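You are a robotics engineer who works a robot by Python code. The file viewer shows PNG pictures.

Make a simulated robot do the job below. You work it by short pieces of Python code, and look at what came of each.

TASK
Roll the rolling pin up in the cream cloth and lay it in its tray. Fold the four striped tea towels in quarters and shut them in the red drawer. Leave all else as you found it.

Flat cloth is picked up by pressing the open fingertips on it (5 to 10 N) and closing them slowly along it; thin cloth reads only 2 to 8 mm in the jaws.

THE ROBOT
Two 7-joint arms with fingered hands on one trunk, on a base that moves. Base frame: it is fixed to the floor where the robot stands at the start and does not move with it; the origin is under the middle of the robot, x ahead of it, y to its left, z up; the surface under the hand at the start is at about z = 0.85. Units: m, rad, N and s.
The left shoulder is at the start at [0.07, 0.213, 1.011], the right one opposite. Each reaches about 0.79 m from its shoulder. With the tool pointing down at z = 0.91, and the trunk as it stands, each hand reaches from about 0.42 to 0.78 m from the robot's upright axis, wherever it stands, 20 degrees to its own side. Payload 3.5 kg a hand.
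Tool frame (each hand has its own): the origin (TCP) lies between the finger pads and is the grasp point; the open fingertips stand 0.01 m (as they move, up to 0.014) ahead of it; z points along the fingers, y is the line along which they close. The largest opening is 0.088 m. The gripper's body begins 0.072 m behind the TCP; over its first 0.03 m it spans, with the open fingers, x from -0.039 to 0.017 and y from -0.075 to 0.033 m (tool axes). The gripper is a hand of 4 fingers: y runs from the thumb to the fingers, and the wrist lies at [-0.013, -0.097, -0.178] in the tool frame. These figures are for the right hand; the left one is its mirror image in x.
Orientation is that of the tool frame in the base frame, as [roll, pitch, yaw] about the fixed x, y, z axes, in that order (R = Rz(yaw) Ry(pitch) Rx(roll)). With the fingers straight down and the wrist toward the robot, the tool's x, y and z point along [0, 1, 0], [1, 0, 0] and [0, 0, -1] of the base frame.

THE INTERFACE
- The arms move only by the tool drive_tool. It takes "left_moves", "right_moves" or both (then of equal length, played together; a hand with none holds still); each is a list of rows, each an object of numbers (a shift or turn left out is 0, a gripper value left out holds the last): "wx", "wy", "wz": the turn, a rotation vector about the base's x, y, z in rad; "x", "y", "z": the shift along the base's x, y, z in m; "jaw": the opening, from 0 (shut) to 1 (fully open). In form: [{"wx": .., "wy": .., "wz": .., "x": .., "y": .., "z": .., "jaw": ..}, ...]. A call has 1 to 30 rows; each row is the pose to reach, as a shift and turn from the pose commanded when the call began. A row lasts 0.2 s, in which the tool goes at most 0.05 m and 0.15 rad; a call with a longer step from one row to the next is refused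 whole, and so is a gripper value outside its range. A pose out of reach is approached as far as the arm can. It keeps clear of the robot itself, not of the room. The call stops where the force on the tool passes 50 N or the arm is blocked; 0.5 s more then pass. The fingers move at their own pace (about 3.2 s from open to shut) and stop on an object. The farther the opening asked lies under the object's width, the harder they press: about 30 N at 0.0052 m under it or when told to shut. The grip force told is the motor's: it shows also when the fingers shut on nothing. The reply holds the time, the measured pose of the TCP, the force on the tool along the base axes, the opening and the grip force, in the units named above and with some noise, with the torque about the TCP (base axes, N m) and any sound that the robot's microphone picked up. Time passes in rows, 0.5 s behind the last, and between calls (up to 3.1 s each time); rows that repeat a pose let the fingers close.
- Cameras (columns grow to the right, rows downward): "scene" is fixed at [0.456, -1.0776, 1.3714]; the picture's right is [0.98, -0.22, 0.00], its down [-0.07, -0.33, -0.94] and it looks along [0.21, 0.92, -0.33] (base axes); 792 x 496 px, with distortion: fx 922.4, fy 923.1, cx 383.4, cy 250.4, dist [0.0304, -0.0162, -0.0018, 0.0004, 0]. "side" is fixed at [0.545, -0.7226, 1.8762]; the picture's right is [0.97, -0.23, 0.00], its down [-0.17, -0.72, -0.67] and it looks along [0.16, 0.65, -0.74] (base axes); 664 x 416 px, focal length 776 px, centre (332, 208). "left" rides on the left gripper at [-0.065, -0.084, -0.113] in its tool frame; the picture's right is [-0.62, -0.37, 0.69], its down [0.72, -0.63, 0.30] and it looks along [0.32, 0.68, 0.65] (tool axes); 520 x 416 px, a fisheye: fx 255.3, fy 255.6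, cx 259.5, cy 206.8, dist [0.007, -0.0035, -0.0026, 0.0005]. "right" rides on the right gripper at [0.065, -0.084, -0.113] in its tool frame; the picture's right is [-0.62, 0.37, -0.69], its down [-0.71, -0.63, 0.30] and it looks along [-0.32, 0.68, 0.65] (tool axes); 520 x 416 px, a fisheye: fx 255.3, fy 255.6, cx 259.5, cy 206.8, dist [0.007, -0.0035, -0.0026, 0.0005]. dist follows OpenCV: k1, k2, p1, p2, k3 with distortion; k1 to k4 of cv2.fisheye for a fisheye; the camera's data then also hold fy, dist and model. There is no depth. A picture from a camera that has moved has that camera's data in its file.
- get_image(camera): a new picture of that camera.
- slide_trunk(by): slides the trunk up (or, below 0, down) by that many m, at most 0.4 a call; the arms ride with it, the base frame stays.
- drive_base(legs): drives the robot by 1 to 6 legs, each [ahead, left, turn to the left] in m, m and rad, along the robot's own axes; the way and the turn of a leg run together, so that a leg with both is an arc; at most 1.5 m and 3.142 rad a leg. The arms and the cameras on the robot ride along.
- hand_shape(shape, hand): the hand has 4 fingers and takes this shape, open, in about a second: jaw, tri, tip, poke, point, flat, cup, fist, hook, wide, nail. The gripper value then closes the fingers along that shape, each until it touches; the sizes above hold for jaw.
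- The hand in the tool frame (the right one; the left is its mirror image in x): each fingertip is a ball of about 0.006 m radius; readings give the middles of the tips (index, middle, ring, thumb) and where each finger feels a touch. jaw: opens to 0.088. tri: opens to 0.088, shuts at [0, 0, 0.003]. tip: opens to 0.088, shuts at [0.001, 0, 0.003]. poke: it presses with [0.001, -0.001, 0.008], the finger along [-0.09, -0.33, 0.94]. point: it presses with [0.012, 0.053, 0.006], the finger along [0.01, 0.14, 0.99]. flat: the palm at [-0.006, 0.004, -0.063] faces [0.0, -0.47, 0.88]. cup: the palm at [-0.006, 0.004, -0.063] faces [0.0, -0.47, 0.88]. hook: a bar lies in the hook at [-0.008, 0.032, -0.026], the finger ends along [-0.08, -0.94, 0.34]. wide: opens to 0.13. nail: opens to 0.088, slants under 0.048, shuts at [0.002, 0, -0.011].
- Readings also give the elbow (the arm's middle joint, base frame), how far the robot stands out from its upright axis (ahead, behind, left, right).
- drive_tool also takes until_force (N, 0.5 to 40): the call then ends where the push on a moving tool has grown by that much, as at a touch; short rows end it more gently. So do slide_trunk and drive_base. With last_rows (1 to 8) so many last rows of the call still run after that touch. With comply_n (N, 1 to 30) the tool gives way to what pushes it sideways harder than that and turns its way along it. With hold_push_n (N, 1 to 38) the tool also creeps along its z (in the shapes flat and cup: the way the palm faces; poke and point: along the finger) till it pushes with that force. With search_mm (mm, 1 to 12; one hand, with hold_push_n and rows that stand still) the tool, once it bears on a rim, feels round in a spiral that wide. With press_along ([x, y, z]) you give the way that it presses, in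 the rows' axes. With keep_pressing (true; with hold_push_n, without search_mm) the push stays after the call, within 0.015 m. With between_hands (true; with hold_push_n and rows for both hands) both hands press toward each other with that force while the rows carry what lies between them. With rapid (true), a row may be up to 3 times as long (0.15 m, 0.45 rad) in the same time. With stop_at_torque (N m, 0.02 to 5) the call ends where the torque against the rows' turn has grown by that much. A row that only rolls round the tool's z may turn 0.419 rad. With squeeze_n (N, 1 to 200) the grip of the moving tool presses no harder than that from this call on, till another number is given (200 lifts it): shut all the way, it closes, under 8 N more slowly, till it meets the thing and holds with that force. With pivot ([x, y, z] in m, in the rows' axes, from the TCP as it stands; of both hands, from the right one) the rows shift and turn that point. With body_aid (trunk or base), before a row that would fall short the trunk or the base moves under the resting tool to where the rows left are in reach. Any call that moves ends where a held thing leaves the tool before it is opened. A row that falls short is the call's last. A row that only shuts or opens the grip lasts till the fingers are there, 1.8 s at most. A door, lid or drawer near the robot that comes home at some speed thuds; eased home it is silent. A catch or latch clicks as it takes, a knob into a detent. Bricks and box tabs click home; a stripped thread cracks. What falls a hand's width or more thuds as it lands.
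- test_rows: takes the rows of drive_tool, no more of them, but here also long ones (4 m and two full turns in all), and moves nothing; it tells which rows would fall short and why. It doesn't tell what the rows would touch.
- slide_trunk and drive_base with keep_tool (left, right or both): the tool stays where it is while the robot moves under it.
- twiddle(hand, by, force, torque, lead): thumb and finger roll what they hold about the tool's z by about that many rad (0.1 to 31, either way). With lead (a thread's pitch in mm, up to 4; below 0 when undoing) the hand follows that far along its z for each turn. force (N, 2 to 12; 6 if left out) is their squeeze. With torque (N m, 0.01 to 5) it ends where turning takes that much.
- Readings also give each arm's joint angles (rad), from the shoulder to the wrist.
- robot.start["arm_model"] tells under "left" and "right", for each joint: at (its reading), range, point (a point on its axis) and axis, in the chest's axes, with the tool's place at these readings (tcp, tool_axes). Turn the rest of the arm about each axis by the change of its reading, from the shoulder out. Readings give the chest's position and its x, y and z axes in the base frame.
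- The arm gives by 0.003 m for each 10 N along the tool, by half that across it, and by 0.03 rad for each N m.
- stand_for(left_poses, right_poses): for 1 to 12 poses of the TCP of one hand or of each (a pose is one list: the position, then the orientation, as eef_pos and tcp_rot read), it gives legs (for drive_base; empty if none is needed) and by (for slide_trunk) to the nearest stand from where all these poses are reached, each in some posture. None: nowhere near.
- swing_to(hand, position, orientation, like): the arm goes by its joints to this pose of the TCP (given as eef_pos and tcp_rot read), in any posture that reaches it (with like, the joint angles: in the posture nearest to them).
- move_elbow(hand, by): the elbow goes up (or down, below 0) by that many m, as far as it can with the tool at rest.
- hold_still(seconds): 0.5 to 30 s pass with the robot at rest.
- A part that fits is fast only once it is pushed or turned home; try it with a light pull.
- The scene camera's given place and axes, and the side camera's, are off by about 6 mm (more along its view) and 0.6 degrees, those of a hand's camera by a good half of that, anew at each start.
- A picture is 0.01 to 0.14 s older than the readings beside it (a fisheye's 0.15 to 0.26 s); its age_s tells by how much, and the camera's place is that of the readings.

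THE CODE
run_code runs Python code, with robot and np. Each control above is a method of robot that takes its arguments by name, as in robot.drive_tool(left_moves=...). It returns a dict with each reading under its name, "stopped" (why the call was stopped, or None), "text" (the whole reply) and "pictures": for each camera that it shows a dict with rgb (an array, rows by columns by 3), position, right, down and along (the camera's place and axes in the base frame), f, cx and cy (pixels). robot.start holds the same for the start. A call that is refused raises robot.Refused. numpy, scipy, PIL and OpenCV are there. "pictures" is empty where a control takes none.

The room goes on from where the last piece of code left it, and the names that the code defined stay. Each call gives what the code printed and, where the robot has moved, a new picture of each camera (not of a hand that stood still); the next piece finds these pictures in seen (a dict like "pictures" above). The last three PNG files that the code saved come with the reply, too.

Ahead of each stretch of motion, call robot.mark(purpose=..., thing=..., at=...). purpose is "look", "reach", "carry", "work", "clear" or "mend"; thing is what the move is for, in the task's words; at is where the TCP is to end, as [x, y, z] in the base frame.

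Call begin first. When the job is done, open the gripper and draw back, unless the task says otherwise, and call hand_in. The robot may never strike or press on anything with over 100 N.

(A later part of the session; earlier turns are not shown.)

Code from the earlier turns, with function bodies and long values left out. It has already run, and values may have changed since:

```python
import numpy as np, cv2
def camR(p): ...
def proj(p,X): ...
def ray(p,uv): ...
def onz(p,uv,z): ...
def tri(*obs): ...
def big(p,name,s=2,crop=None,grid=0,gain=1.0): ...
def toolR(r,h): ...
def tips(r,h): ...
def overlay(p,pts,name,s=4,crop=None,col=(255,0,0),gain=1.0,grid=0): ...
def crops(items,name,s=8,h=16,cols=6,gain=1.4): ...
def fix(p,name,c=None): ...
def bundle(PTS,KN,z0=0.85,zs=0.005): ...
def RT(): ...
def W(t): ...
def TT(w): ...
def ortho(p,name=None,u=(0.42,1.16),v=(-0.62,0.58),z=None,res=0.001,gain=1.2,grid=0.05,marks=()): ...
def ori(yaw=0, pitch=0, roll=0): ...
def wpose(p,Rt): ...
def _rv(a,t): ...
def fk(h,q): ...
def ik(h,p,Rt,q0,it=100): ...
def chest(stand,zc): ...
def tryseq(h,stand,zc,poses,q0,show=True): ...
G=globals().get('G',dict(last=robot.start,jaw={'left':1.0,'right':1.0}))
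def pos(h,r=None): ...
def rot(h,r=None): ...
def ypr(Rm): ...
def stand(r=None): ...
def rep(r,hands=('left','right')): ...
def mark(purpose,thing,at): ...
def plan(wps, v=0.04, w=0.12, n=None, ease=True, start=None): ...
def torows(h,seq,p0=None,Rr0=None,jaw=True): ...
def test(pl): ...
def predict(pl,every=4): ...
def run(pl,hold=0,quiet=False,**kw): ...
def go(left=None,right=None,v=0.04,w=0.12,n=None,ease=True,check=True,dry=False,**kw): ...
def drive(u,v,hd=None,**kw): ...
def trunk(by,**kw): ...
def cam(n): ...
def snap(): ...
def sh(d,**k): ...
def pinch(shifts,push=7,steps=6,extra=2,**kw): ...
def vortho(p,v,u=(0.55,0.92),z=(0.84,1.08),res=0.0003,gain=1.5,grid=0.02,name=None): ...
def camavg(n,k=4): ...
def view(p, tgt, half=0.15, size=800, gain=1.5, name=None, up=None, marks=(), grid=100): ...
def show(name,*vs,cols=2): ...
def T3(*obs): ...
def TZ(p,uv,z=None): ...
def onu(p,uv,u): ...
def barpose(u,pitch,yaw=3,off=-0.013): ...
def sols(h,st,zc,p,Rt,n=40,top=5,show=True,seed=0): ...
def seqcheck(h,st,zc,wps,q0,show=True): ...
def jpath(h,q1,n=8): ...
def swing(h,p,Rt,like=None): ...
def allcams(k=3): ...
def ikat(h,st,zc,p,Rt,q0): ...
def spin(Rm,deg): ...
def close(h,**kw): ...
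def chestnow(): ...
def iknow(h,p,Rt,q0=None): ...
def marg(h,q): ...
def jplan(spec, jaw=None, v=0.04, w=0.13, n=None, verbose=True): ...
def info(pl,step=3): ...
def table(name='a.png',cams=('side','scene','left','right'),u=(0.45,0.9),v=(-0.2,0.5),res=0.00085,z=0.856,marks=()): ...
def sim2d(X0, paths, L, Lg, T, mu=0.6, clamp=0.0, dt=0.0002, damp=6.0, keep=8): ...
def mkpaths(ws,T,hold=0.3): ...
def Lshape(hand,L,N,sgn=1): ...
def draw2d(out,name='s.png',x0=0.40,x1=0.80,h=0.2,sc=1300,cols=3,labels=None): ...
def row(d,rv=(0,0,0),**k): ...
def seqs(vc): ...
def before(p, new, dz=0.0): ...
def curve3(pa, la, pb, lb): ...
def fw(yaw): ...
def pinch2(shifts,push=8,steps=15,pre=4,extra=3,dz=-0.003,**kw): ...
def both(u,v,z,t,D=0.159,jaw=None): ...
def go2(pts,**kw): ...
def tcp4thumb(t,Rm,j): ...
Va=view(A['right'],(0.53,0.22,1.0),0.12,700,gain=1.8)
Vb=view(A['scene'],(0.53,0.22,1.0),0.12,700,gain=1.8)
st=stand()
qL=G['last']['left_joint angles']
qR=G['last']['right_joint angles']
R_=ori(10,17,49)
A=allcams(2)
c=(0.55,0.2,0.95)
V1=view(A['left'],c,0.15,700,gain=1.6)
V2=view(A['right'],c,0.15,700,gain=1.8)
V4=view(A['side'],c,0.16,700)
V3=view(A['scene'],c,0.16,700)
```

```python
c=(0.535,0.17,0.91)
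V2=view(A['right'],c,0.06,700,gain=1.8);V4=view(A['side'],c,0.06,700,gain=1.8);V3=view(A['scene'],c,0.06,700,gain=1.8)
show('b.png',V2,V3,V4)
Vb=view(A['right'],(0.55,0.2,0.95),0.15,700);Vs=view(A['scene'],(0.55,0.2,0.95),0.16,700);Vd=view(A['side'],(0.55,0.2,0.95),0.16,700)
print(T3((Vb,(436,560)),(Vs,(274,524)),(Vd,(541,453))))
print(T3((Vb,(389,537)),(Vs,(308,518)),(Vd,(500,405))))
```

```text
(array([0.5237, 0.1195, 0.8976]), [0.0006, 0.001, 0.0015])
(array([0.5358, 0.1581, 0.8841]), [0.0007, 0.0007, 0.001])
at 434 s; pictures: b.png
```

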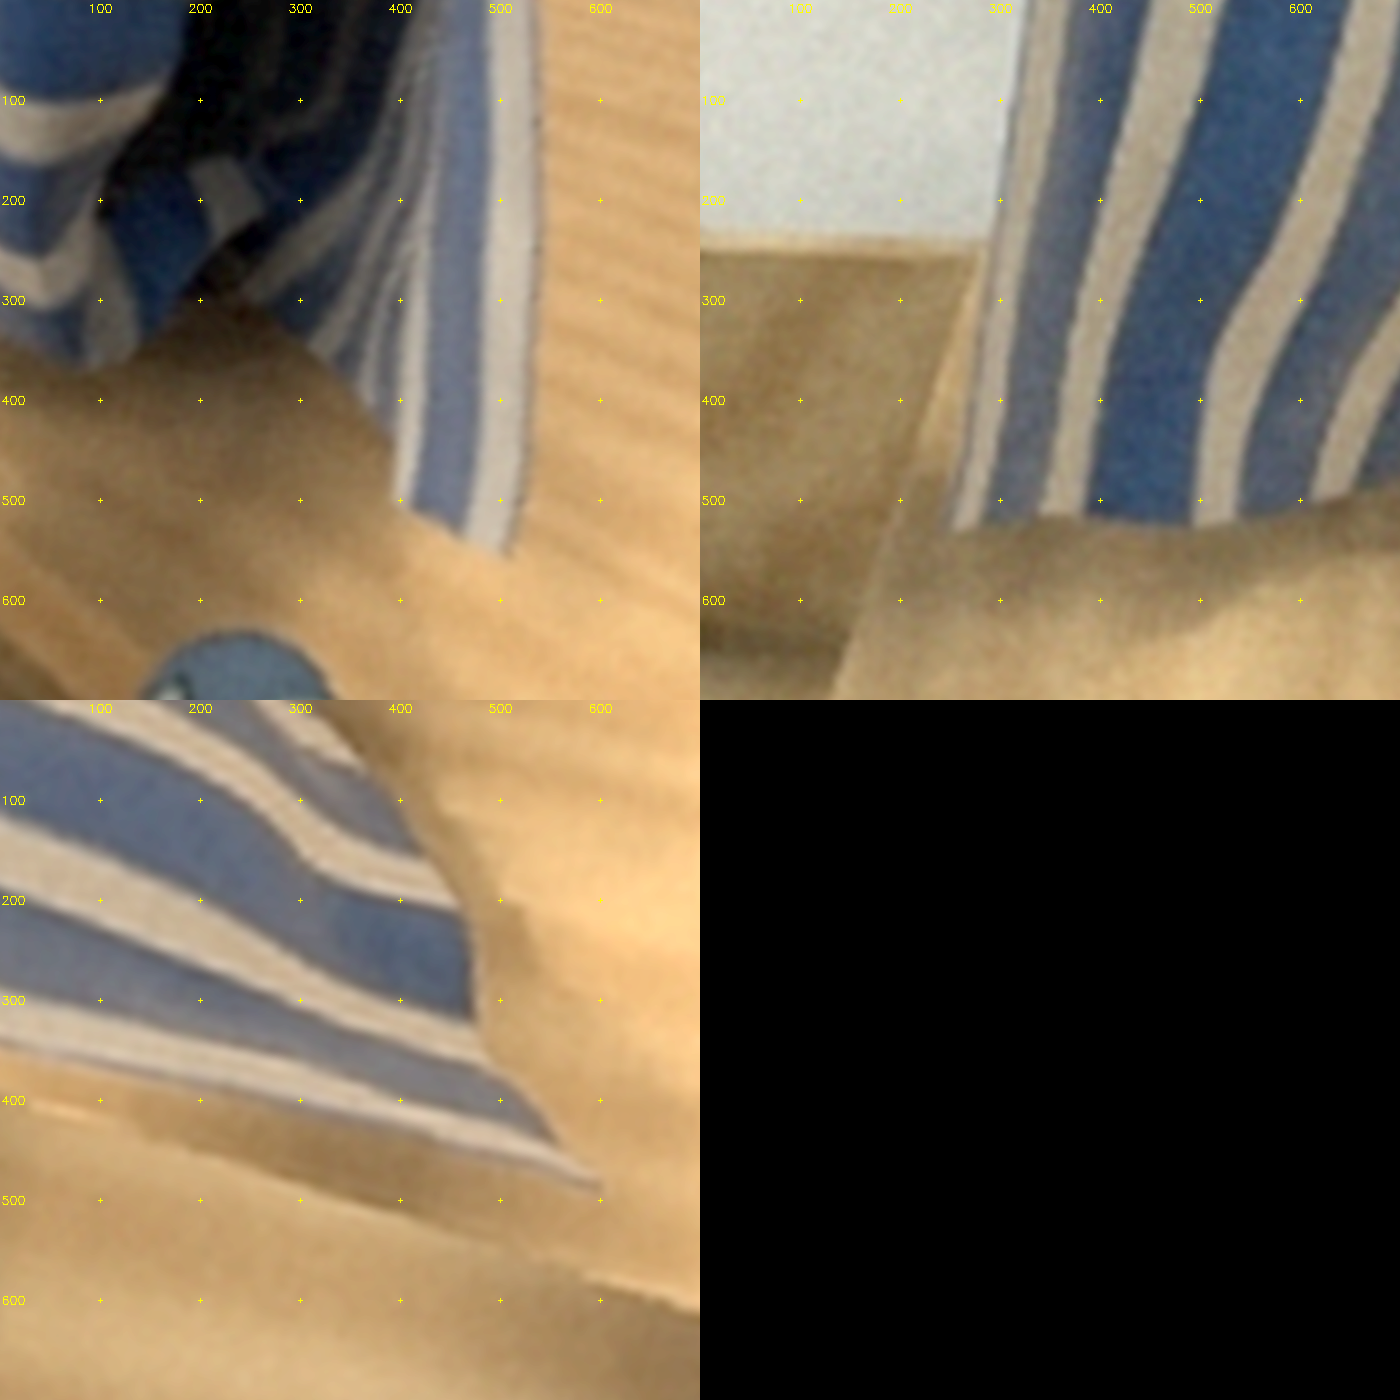

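```python
C=np.array([0.5237,0.1195,0.8976]); ez=np.array([0.284,0.906,-0.317]); ex=np.array([0.13,0.25,0.96]); ex-=ez*(ex@ez); ex/=np.linalg.norm(ex); ez/=np.linalg.norm(ez)
Rg=np.stack([ex,np.cross(ez,ex),ez],1); print(ypr(Rg))
Pg=C+0.016*ez+0.021*ex; print(Pg)
mark('reach','blue tea towel',Pg)
go(right=[(Pg-0.05*ez,Rg,0.42),(Pg,Rg,0.4)],v=[0.025,0.014])
A=allcams(2); c=Pg
V2=view(A['right'],c,0.05,700,gain=1.8);V4=view(A['side'],c,0.06,700,gain=1.8);V3=view(A['scene'],c,0.06,700,gain=1.8);V1=view(A['left'],c,0.08,700,gain=1.8)
show('b.png',V1,V2,V3,V4)
```

```text
[-18.29972518  -2.67951909  71.51408615]
[0.53121443 0.14001185 0.91242741]
t=437.0 stopped: None | stand [-0.052 -0.064  7.99 ] zc 1.153
   * right joints allow a turn about the tool's z of : [1.92, -1.396]
   right [0.5307 0.139  0.9125] ypr [-18.3  -2.5  71.3] w 0.035 g 0.1 F [-0.7  0.6 -0.2] elb [ 0.34 -0.26  1.09] q [ 1.4   0.21  1.12  1.51 -0.22  0.86 -0.04]
at 437 s; pictures: scene, right, side, b.png
```

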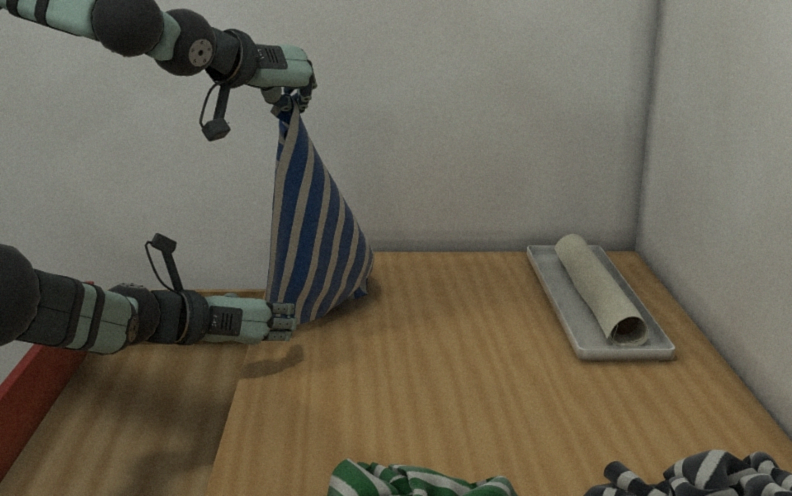

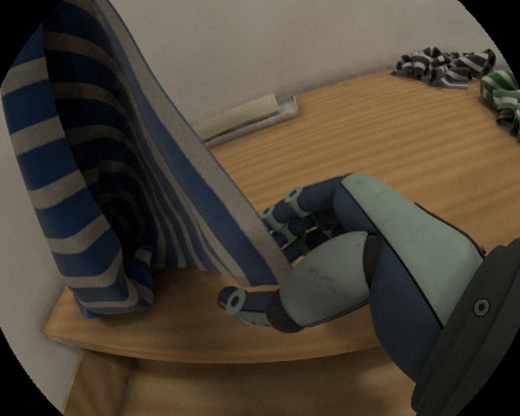

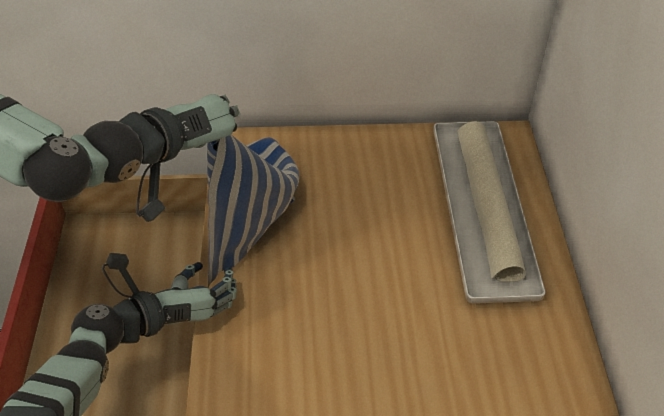

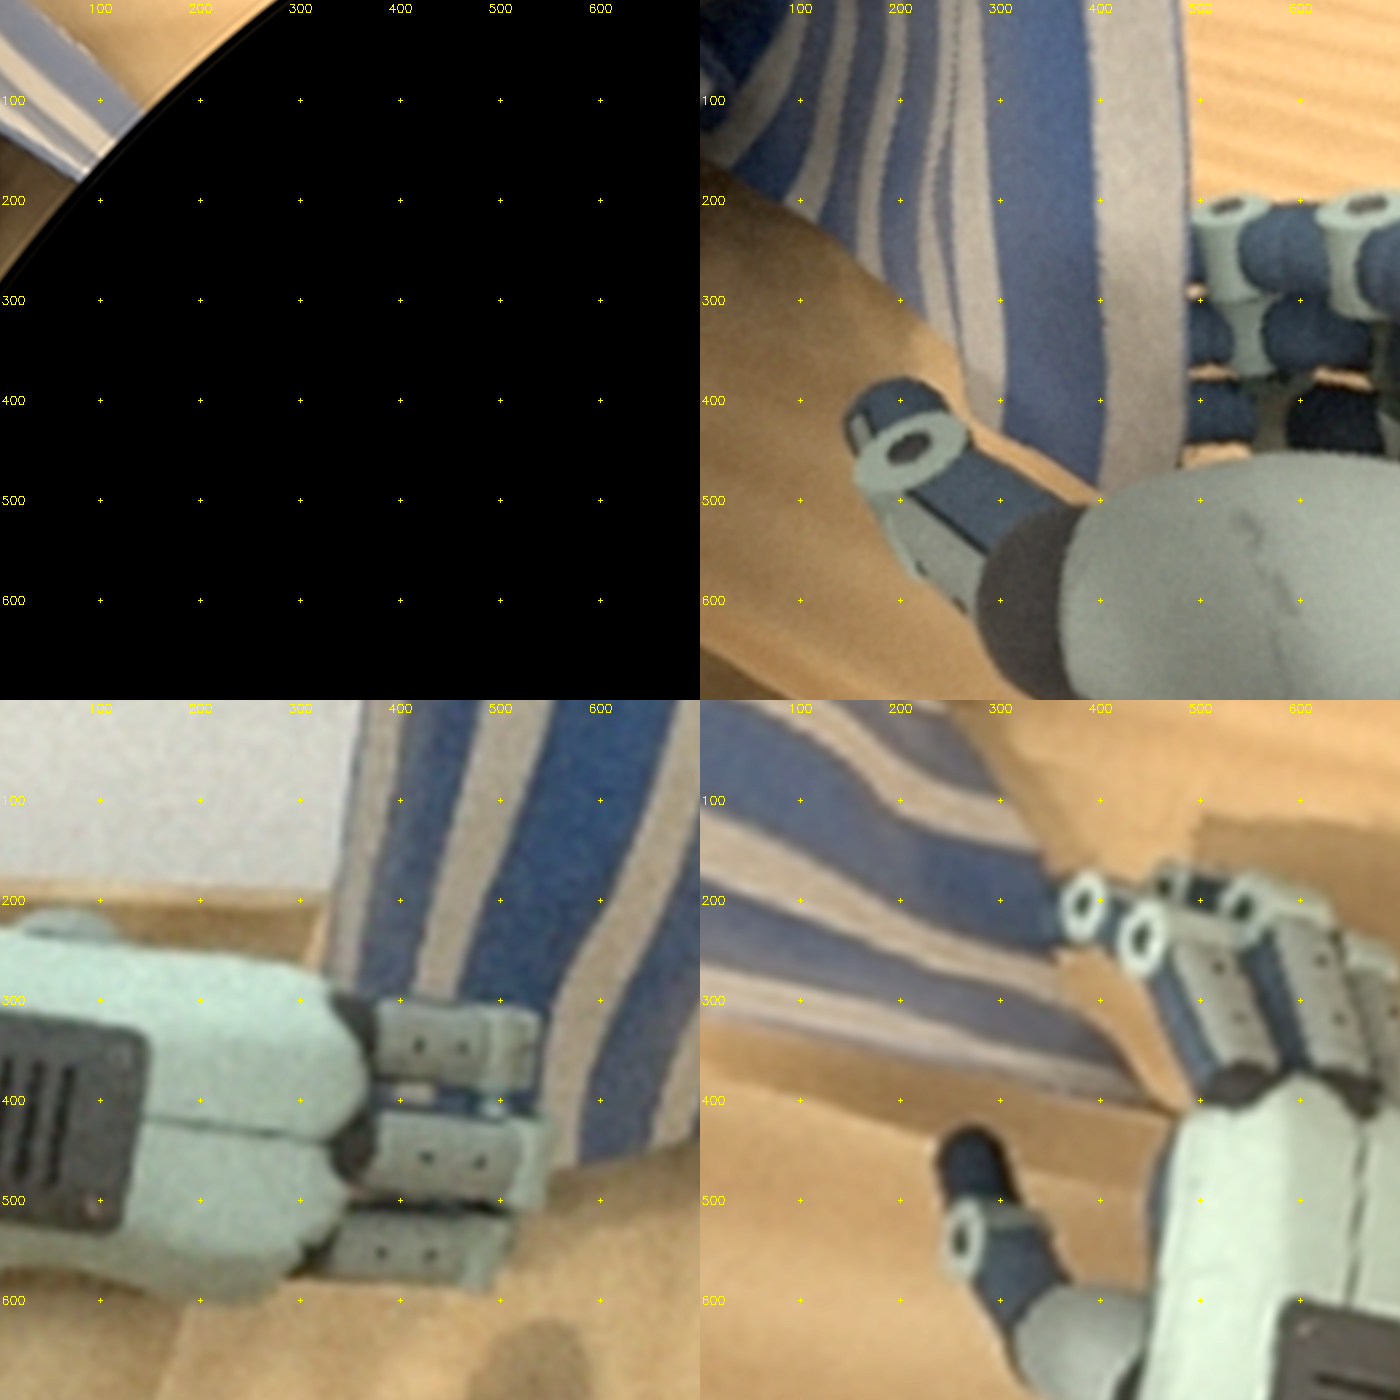

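```python
mark('reach','blue tea towel',Pg)
close('right')
pl0,pr0=pos('left'),pos('right'); d0=pr0-pl0; L0=np.linalg.norm(d0); print(L0)
def hemdir(s):
    a=d0/L0; b=np.array([0,-1.,0]); om=np.arccos(a@b); return (np.sin((1-s)*om)*a+np.sin(s*om)*b)/np.sin(om)
Ls=[(0.567,0.2,1.23),(0.573,0.205,1.29),(0.58,0.205,1.33),(0.585,0.2,1.345)]
ss=[0.2,0.45,0.74,1.0]
RLs=[ori(8,21,40),ori(5,27,28),ori(2,32,14),ori(0,35,0)]; RRs=[ori(-14,5,57),ori(-9,15,39),ori(-4,26,19),ori(0,35,0)]
wl=[(np.array(p),R,0.0) for p,R in zip(Ls,RLs)]; wr=[(np.array(p)+hemdir(s)*0.259,R,0.0) for p,s,R in zip(Ls,ss,RRs)]
pl=go(left=wl,right=wr,v=0.03,dry=True); print([round(float(np.linalg.norm(a[0]-b[0])),3) for a,b in zip(pl['left'],pl['right'])])
A['right']=camavg('right',2); show('b.png',view(A['right'],Pg,0.05,700,gain=1.8))
```

```text
t=439.1 stopped: None | stand [-0.052 -0.064  7.99 ] zc 1.153
   * left_mean force : [0.2, -0.78, 0.33]
   * right_mean force : [-0.69, 0.72, -0.03]
   * right joints allow a turn about the tool's z of : [1.92, -1.396]
   right [0.5305 0.1392 0.9127] ypr [-18.3  -2.5  71.3] w 0.0 g 30.4 F [-0.7  0.6  0.1] elb [ 0.34 -0.26  1.09] q [ 1.4   0.21  1.12  1.51 -0.22  0.86 -0.04]
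[[0.0043, 0.0019, 0.0037], [-0.0098, 0.0, 0.0028], [-0.0228, -0.0006, -0.0003], [-0.0003, -0.0051, 0.0022]]
0.2660337948456927
18 rows ['every row is in reach']
  predict left max err 0.0002 elbow max v 0.286 end [0.14 0.29 1.38] q [ 2.58  0.43  0.96  1.22  0.72 -0.09 -0.74]
  predict right max err 0.0000 elbow max v -0.258 end [ 0.24 -0.26  1.38] q [ 2.46  0.18  1.37  1.13  1.29  0.29 -0.56]
[0.265, 0.262, 0.261, 0.259, 0.258, 0.259, 0.259, 0.26, 0.259, 0.258, 0.259, 0.259, 0.259, 0.259, 0.258, 0.258, 0.259, 0.259]
at 440 s; pictures: scene, right, side, b.png
```

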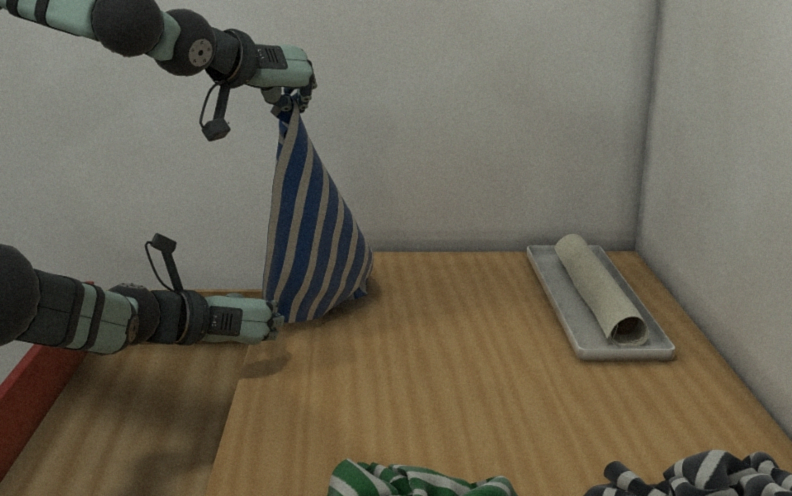

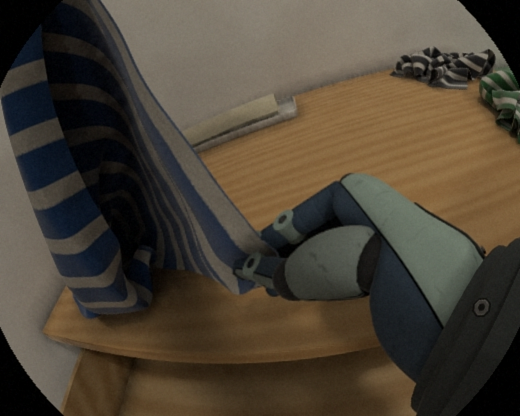

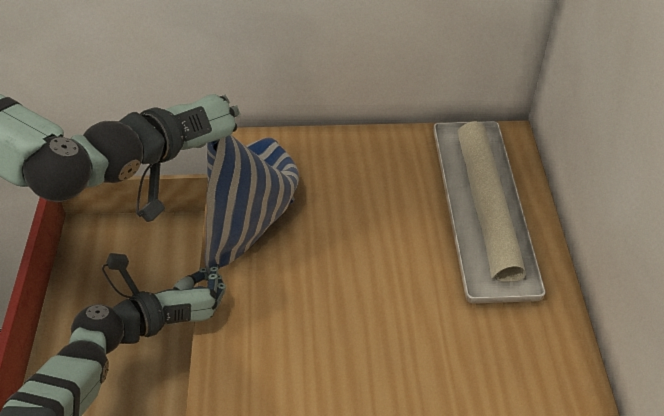

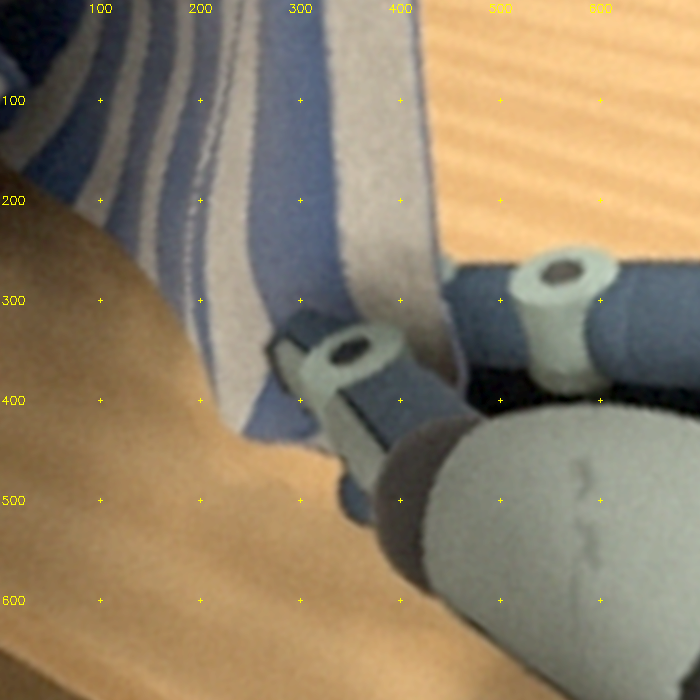

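```python
mark('carry','blue tea towel',(0.585,-0.06,1.345))
run(pl)
A=allcams(1); c=(0.585,0.07,1.1)
V1=view(A['left'],c,0.25,700,gain=1.6);V2=view(A['right'],c,0.25,700,gain=1.6);V4=view(A['side'],c,0.27,700);V3=view(A['scene'],c,0.27,700)
show('b.png',V1,V2,V3,V4)
```

```text
t=444.5 stopped: None | stand [-0.052 -0.064  7.99 ] zc 1.152
   * left joints allow a turn about the tool's z of : [1.222, -0.873]
   * right joints allow a turn about the tool's z of : [0.524, -1.571]
   left [0.5846 0.1995 1.3451] ypr [ 0.  35.4 -0.1] w 0.0 g 29.8 F [ 0.3 -0.3 -0.1] elb [0.13 0.29 1.38] q [ 2.58  0.44  0.96  1.24  0.72 -0.08 -0.74]
   right [ 0.585  -0.0583  1.3445] ypr [-0.2 35.3  0.1] w 0.0 g 30.1 F [-0.6  1.4 -1.1] elb [ 0.23 -0.26  1.38] q [ 2.49  0.18  1.32  1.15  1.26  0.26 -0.52]
at 446 s; pictures: scene, right, left, side, b.png
```

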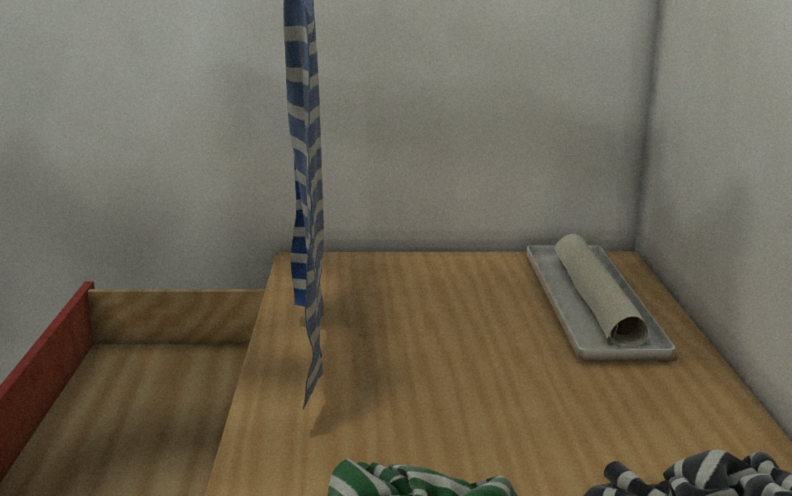

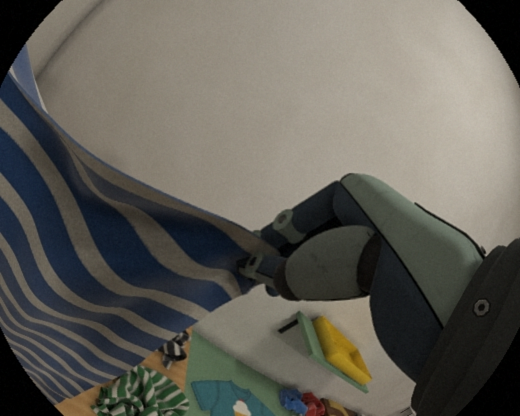

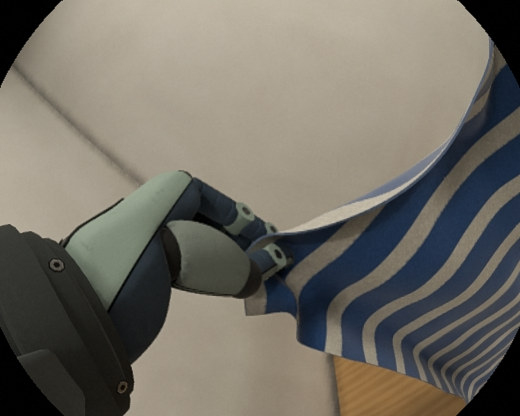

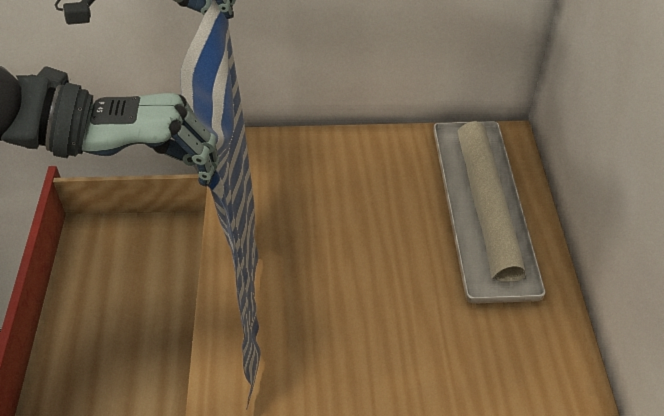

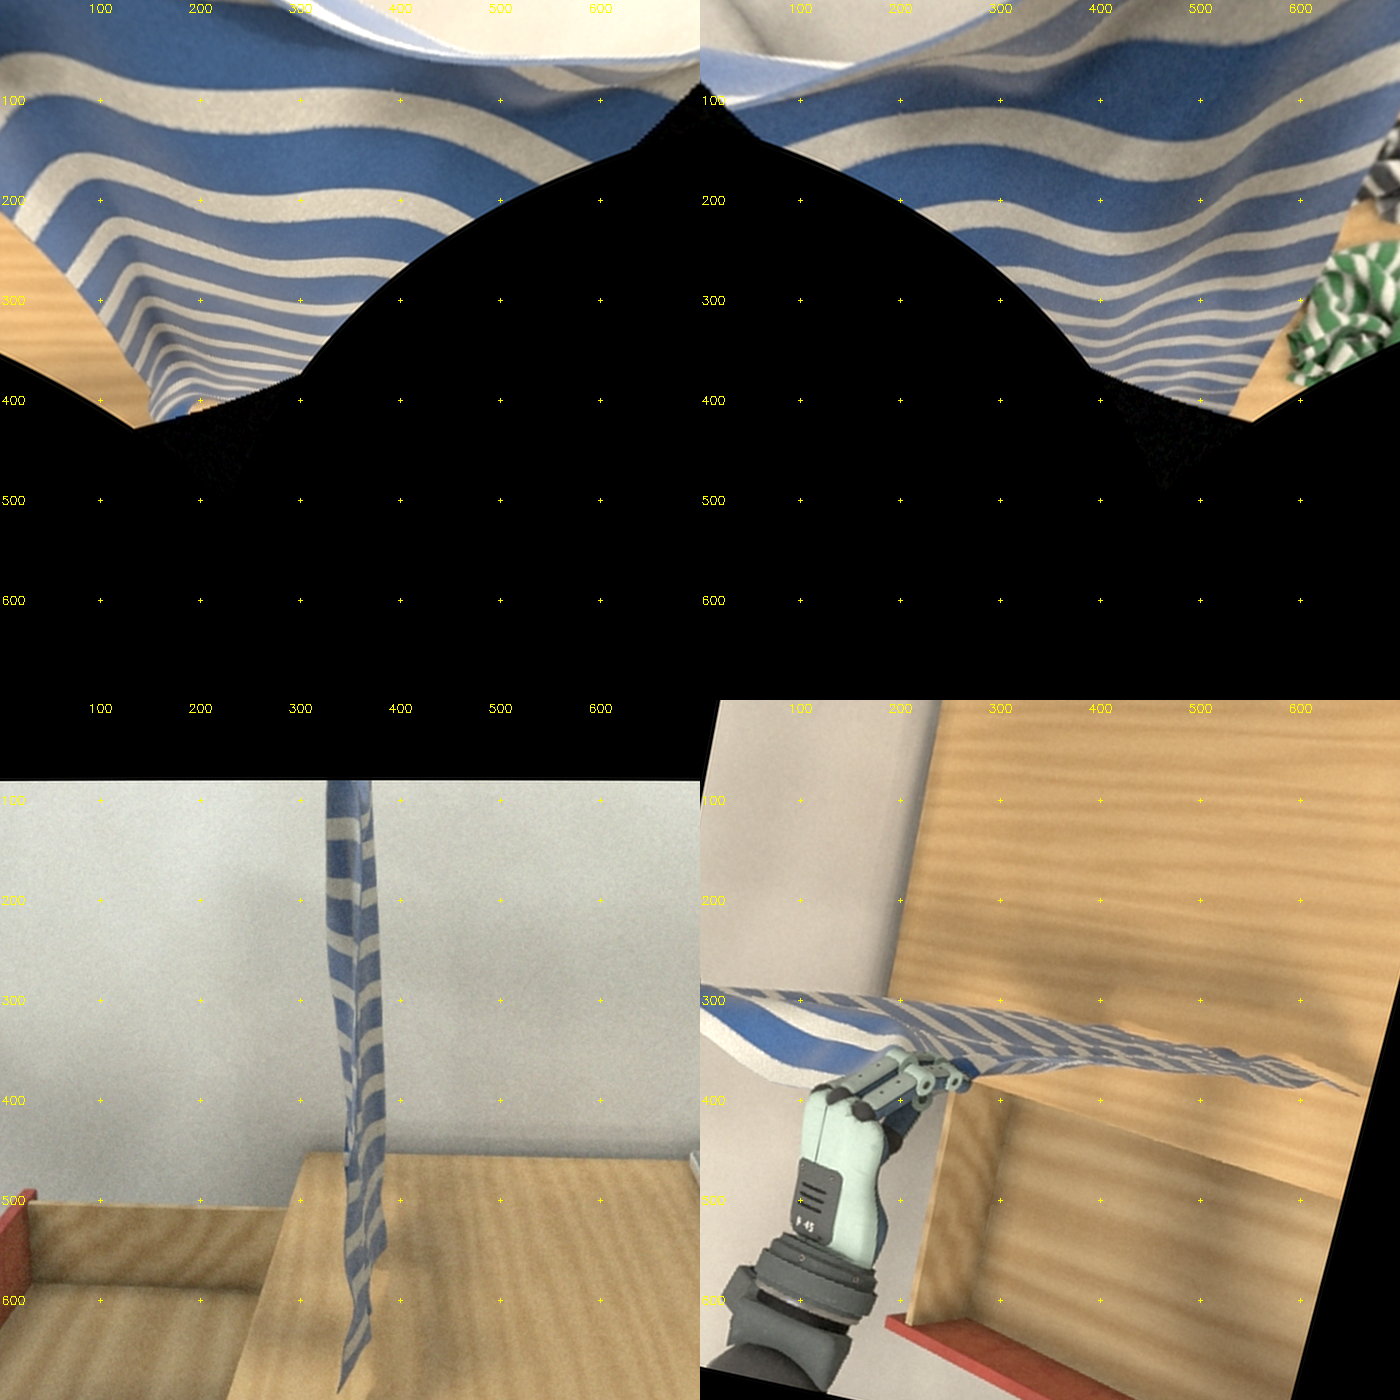

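```python
def hands(u,z,pt,vl=0.2,sp=0.262,jaw=0.0,du=0.0): return ((u+du,vl,z),ori(0,pt,0),jaw),((u-du,vl-sp,z),ori(0,pt,0),jaw)
def goh(pts,vl=0.2,sp=0.262,**kw):
    return go(left=[hands(*p[:3],vl=vl,sp=sp,du=(p[3] if len(p)>3 else 0))[0] for p in pts],right=[hands(*p[:3],vl=vl,sp=sp,du=(p[3] if len(p)>3 else 0))[1] for p in pts],**kw)
mark('carry','blue tea towel',(0.79,-0.06,1.345))
drive(0.148,-0.064,8)
lay=[(0.82,1.335,34),(0.812,1.303,32),(0.782,1.284,29),(0.734,1.26,24),(0.659,1.188,12),(0.576,1.108,0),(0.512,1.035,-10)]
fold=[(0.56,1.04,-8),(0.605,1.02,-6),(0.68,0.945,-4),(0.755,0.878,-3)]
pl=goh(lay+fold,dry=True)
```

```text
t=448.9 stopped: None | stand [ 0.148 -0.059  7.647] zc 1.152
   left [0.7842 0.2006 1.3445] ypr [ 0.2 35.2 -0.1] w 0.0 g 30.2 F [ 0.2  0.4 -0.1] elb [0.33 0.29 1.38] q [ 2.58  0.44  0.96  1.24  0.73 -0.08 -0.74]
   right [ 0.7843 -0.0573  1.3446] ypr [-0.1 35.   0.1] w 0.0 g 29.9 F [-1.4  1.3 -0.5] elb [ 0.43 -0.26  1.38] q [ 2.49  0.18  1.32  1.15  1.27  0.25 -0.52]
21 rows ['every row is in reach']
  predict left max err 0.0001 elbow max v 0.386 end [0.45 0.3  1.22] q [ 1.89  0.4   0.79  1.34  0.59  0.03 -0.67]
  predict right max err 0.0002 elbow max v -0.243 end [ 0.54 -0.25  1.22] q [ 1.86  0.2   0.96  1.42  0.94  0.22 -0.2 ]
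at 449 s; pictures: scene, right, left, side
```

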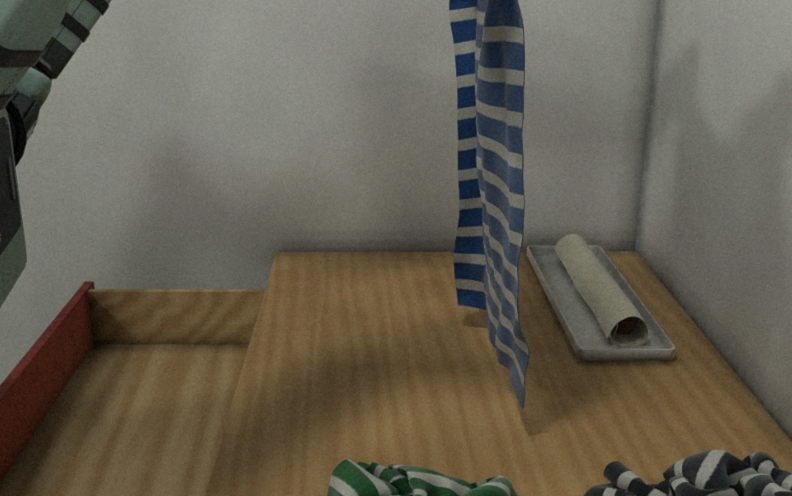

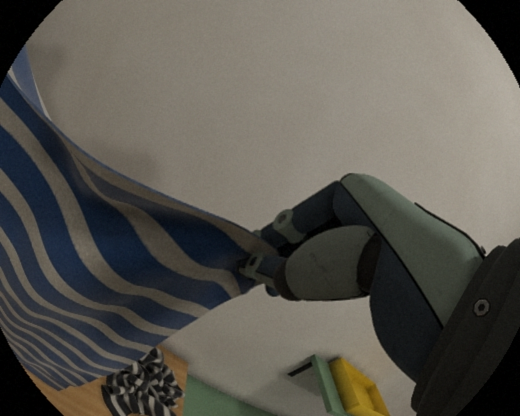

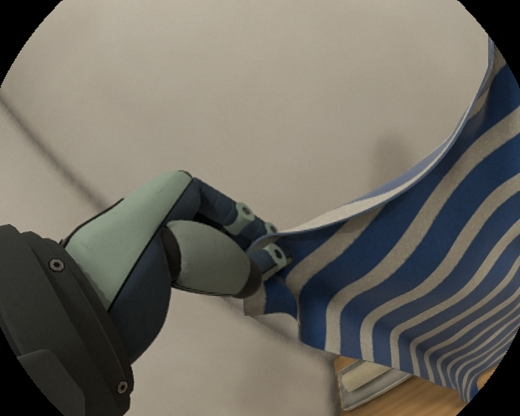

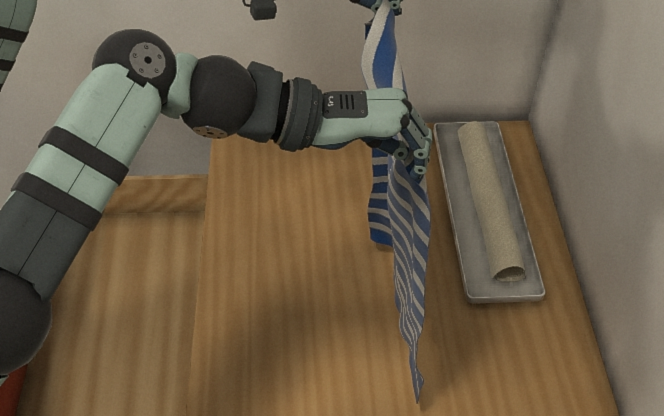

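```python
A=allcams(1)
print(T3((A['scene'],(523.5,406)),(A['side'],(419,405))),T3((A['scene'],(458,305)),(A['side'],(370,242))))
mark('work','blue tea towel',(0.512,-0.062,1.035))
vls=[0.215,0.214,0.211,0.207,0.203,0.2,0.2]
go(left=[hands(*p,vl=a)[0] for p,a in zip(lay,vls)],right=[hands(*p,vl=a)[1] for p,a in zip(lay,vls)],v=[0.015,0.015,0.018,0.022,0.026,0.026,0.022])
A=allcams(2)
table(u=(0.45,0.88),v=(-0.17,0.33),res=0.00075,z=0.855)
```

```text
(array([ 0.8278, -0.0886,  0.8962]), [0.0012, 0.0012]) (array([0.7833, 0.2103, 0.8894]), [0.0005, 0.0005])
t=458.7 stopped: None | stand [ 0.148 -0.059  7.647] zc 1.153
   * left joints allow a turn about the tool's z of : [3.491, -2.443]
   * right joints allow a turn about the tool's z of : [1.222, -3.84]
   left [0.5126 0.1991 1.0353] ypr [  0.1 -10.2  -0.3] w 0.0 g 29.8 F [-0.1 -0.7 -0.1] elb [0.27 0.38 1.33] q [ 2.67  0.84  0.85  2.36  1.07 -0.15 -0.28]
   right [ 0.5127 -0.0623  1.0348] ypr [ -0.2 -10.    0. ] w 0.0 g 30.4 F [-0.7  0.8 -0.4] elb [ 0.43 -0.28  1.39] q [ 2.52  0.26  1.24  2.33  1.17 -0.24  0.59]
at 459 s; pictures: scene, right, left, side, a.png
```

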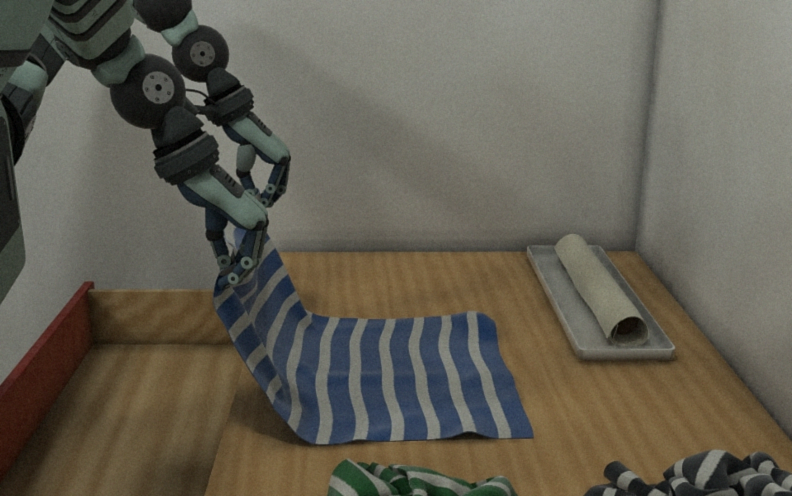

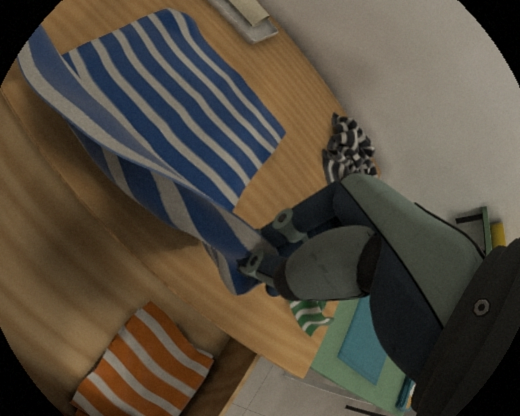

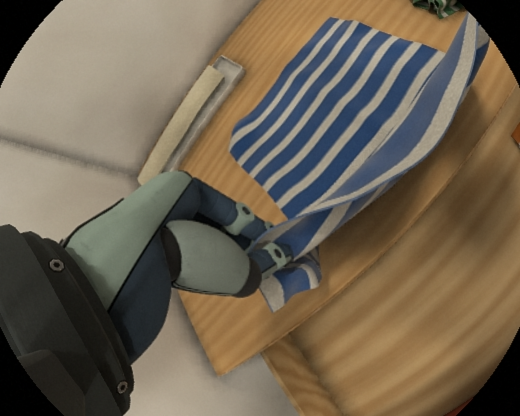

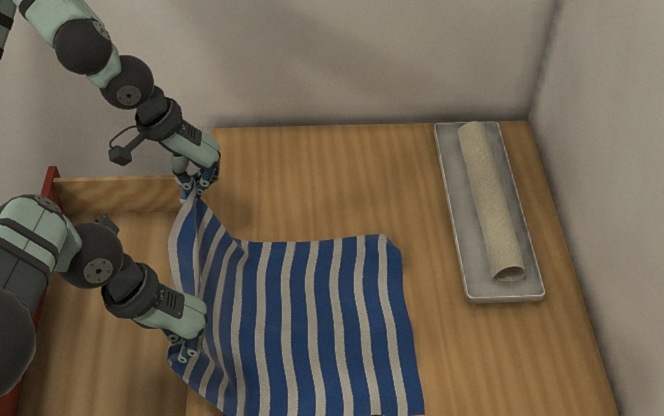

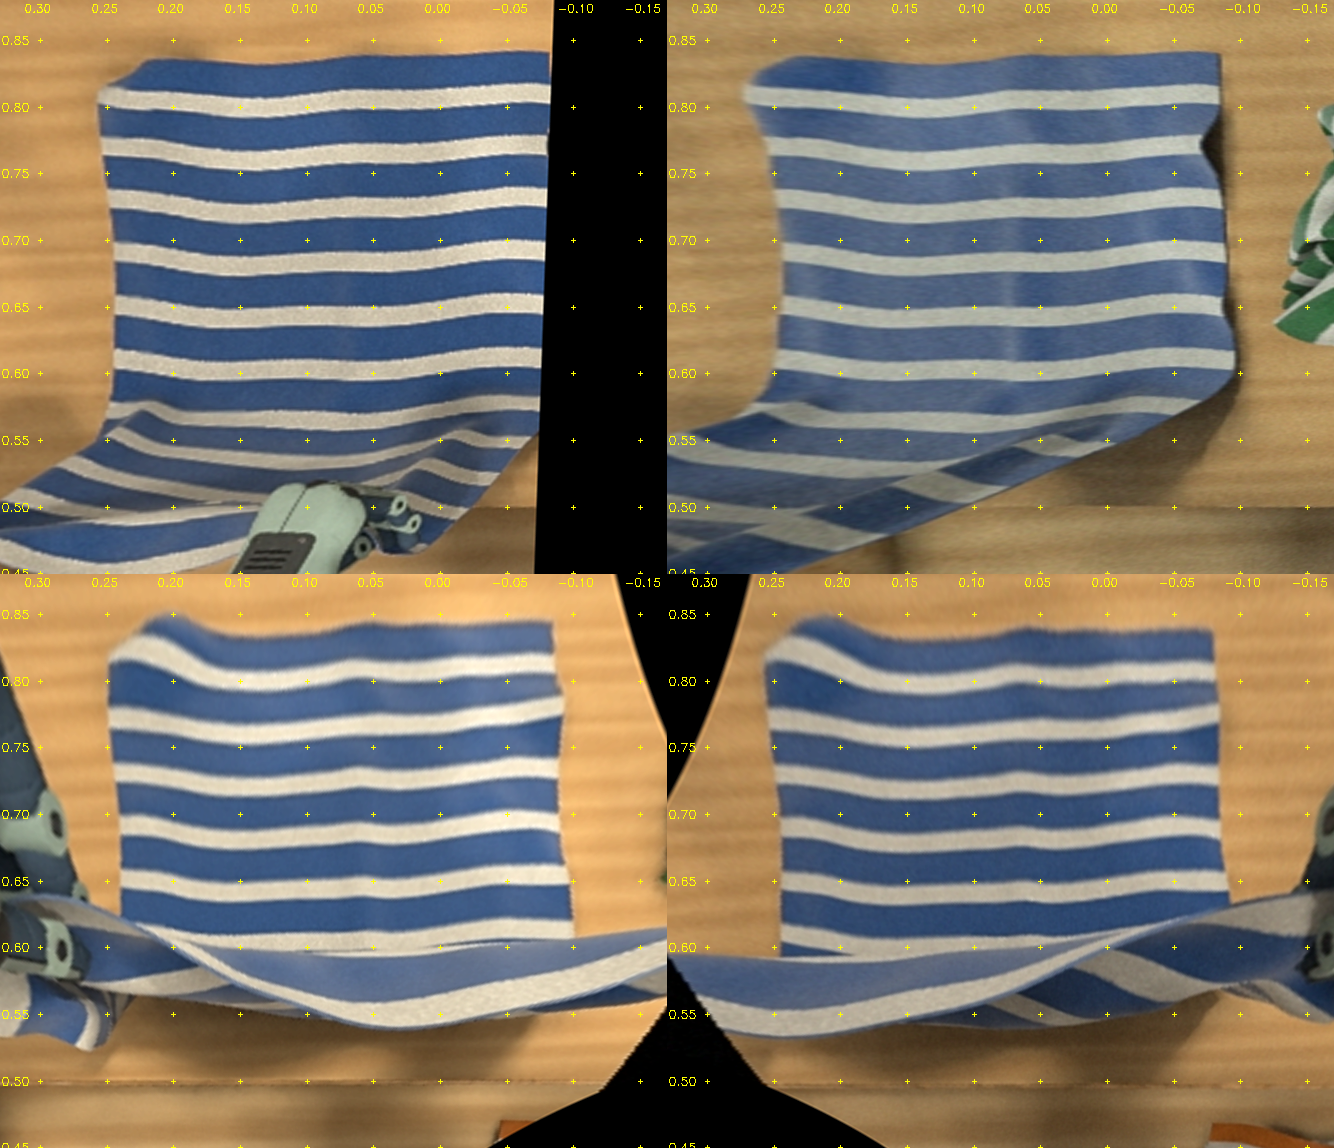

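```python
for p in [(0.505,1.085,-12),(0.495,1.075,-16)]:
    pl=goh([p],v=0.018,dry=True)
```

```text
4 rows ['every row is in reach']
  predict left max err 0.0002 elbow max v 0.381 end [0.25 0.37 1.35] q [ 2.78  0.81  0.89  2.27  1.13 -0.35 -0.33]
  predict right max err 0.0002 elbow max v -0.285 end [ 0.41 -0.3   1.4 ] q [ 2.62  0.31  1.29  2.24  1.2  -0.43  0.47]
3 rows ['every row is in reach']
  predict left max err 0.0000 elbow max v 0.380 end [0.26 0.37 1.35] q [ 2.76  0.8   0.88  2.27  1.14 -0.4  -0.33]
  predict right max err 0.0000 elbow max v -0.288 end [ 0.41 -0.3   1.4 ] q [ 2.59  0.32  1.29  2.24  1.18 -0.46  0.48]
at 459 s; pictures: scene, side
```

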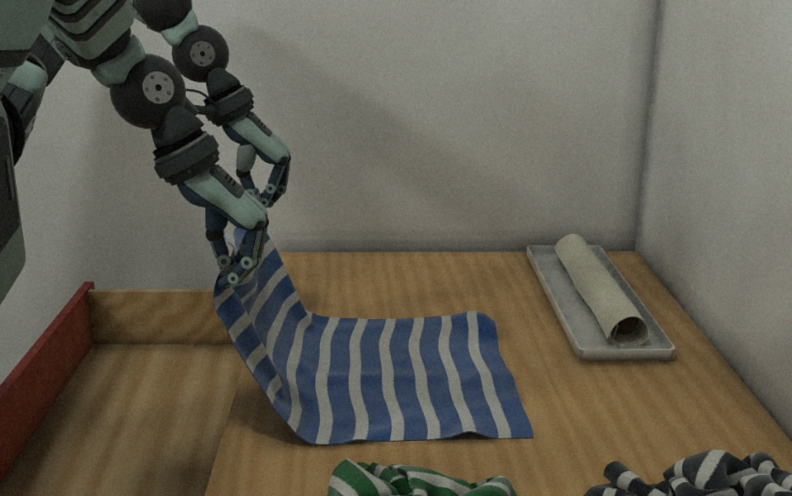

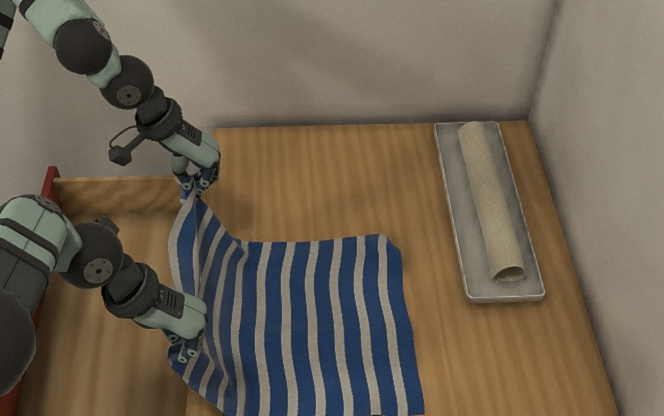

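```python
mark('work','blue tea towel',(0.497,-0.064,1.078))
goh([(0.497,1.078,-15)],vl=0.204,sp=0.268,v=0.012)
A=allcams(2)
table(u=(0.45,0.88),v=(-0.17,0.33),res=0.00075,z=0.855)
```

```text
t=460.2 stopped: None | stand [ 0.148 -0.059  7.647] zc 1.152
   * left joints allow a turn about the tool's z of : [3.491, -1.92]
   * right joints allow a turn about the tool's z of : [1.222, -4.189]
   left [0.4974 0.2046 1.0775] ypr [ -0.2 -15.   -0.1] w 0.0 g 30.4 F [ 0.2 -0.8  0.3] elb [0.25 0.38 1.35] q [ 2.77  0.83  0.9   2.27  1.16 -0.39 -0.36]
   right [ 0.4975 -0.064   1.0788] ypr [  0.1 -14.9   0.1] w 0.0 g 30.4 F [-1.   1.1 -0.3] elb [ 0.41 -0.3   1.4 ] q [ 2.62  0.32  1.29  2.25  1.18 -0.46  0.48]
at 461 s; pictures: scene, right, left, side, a.png
```

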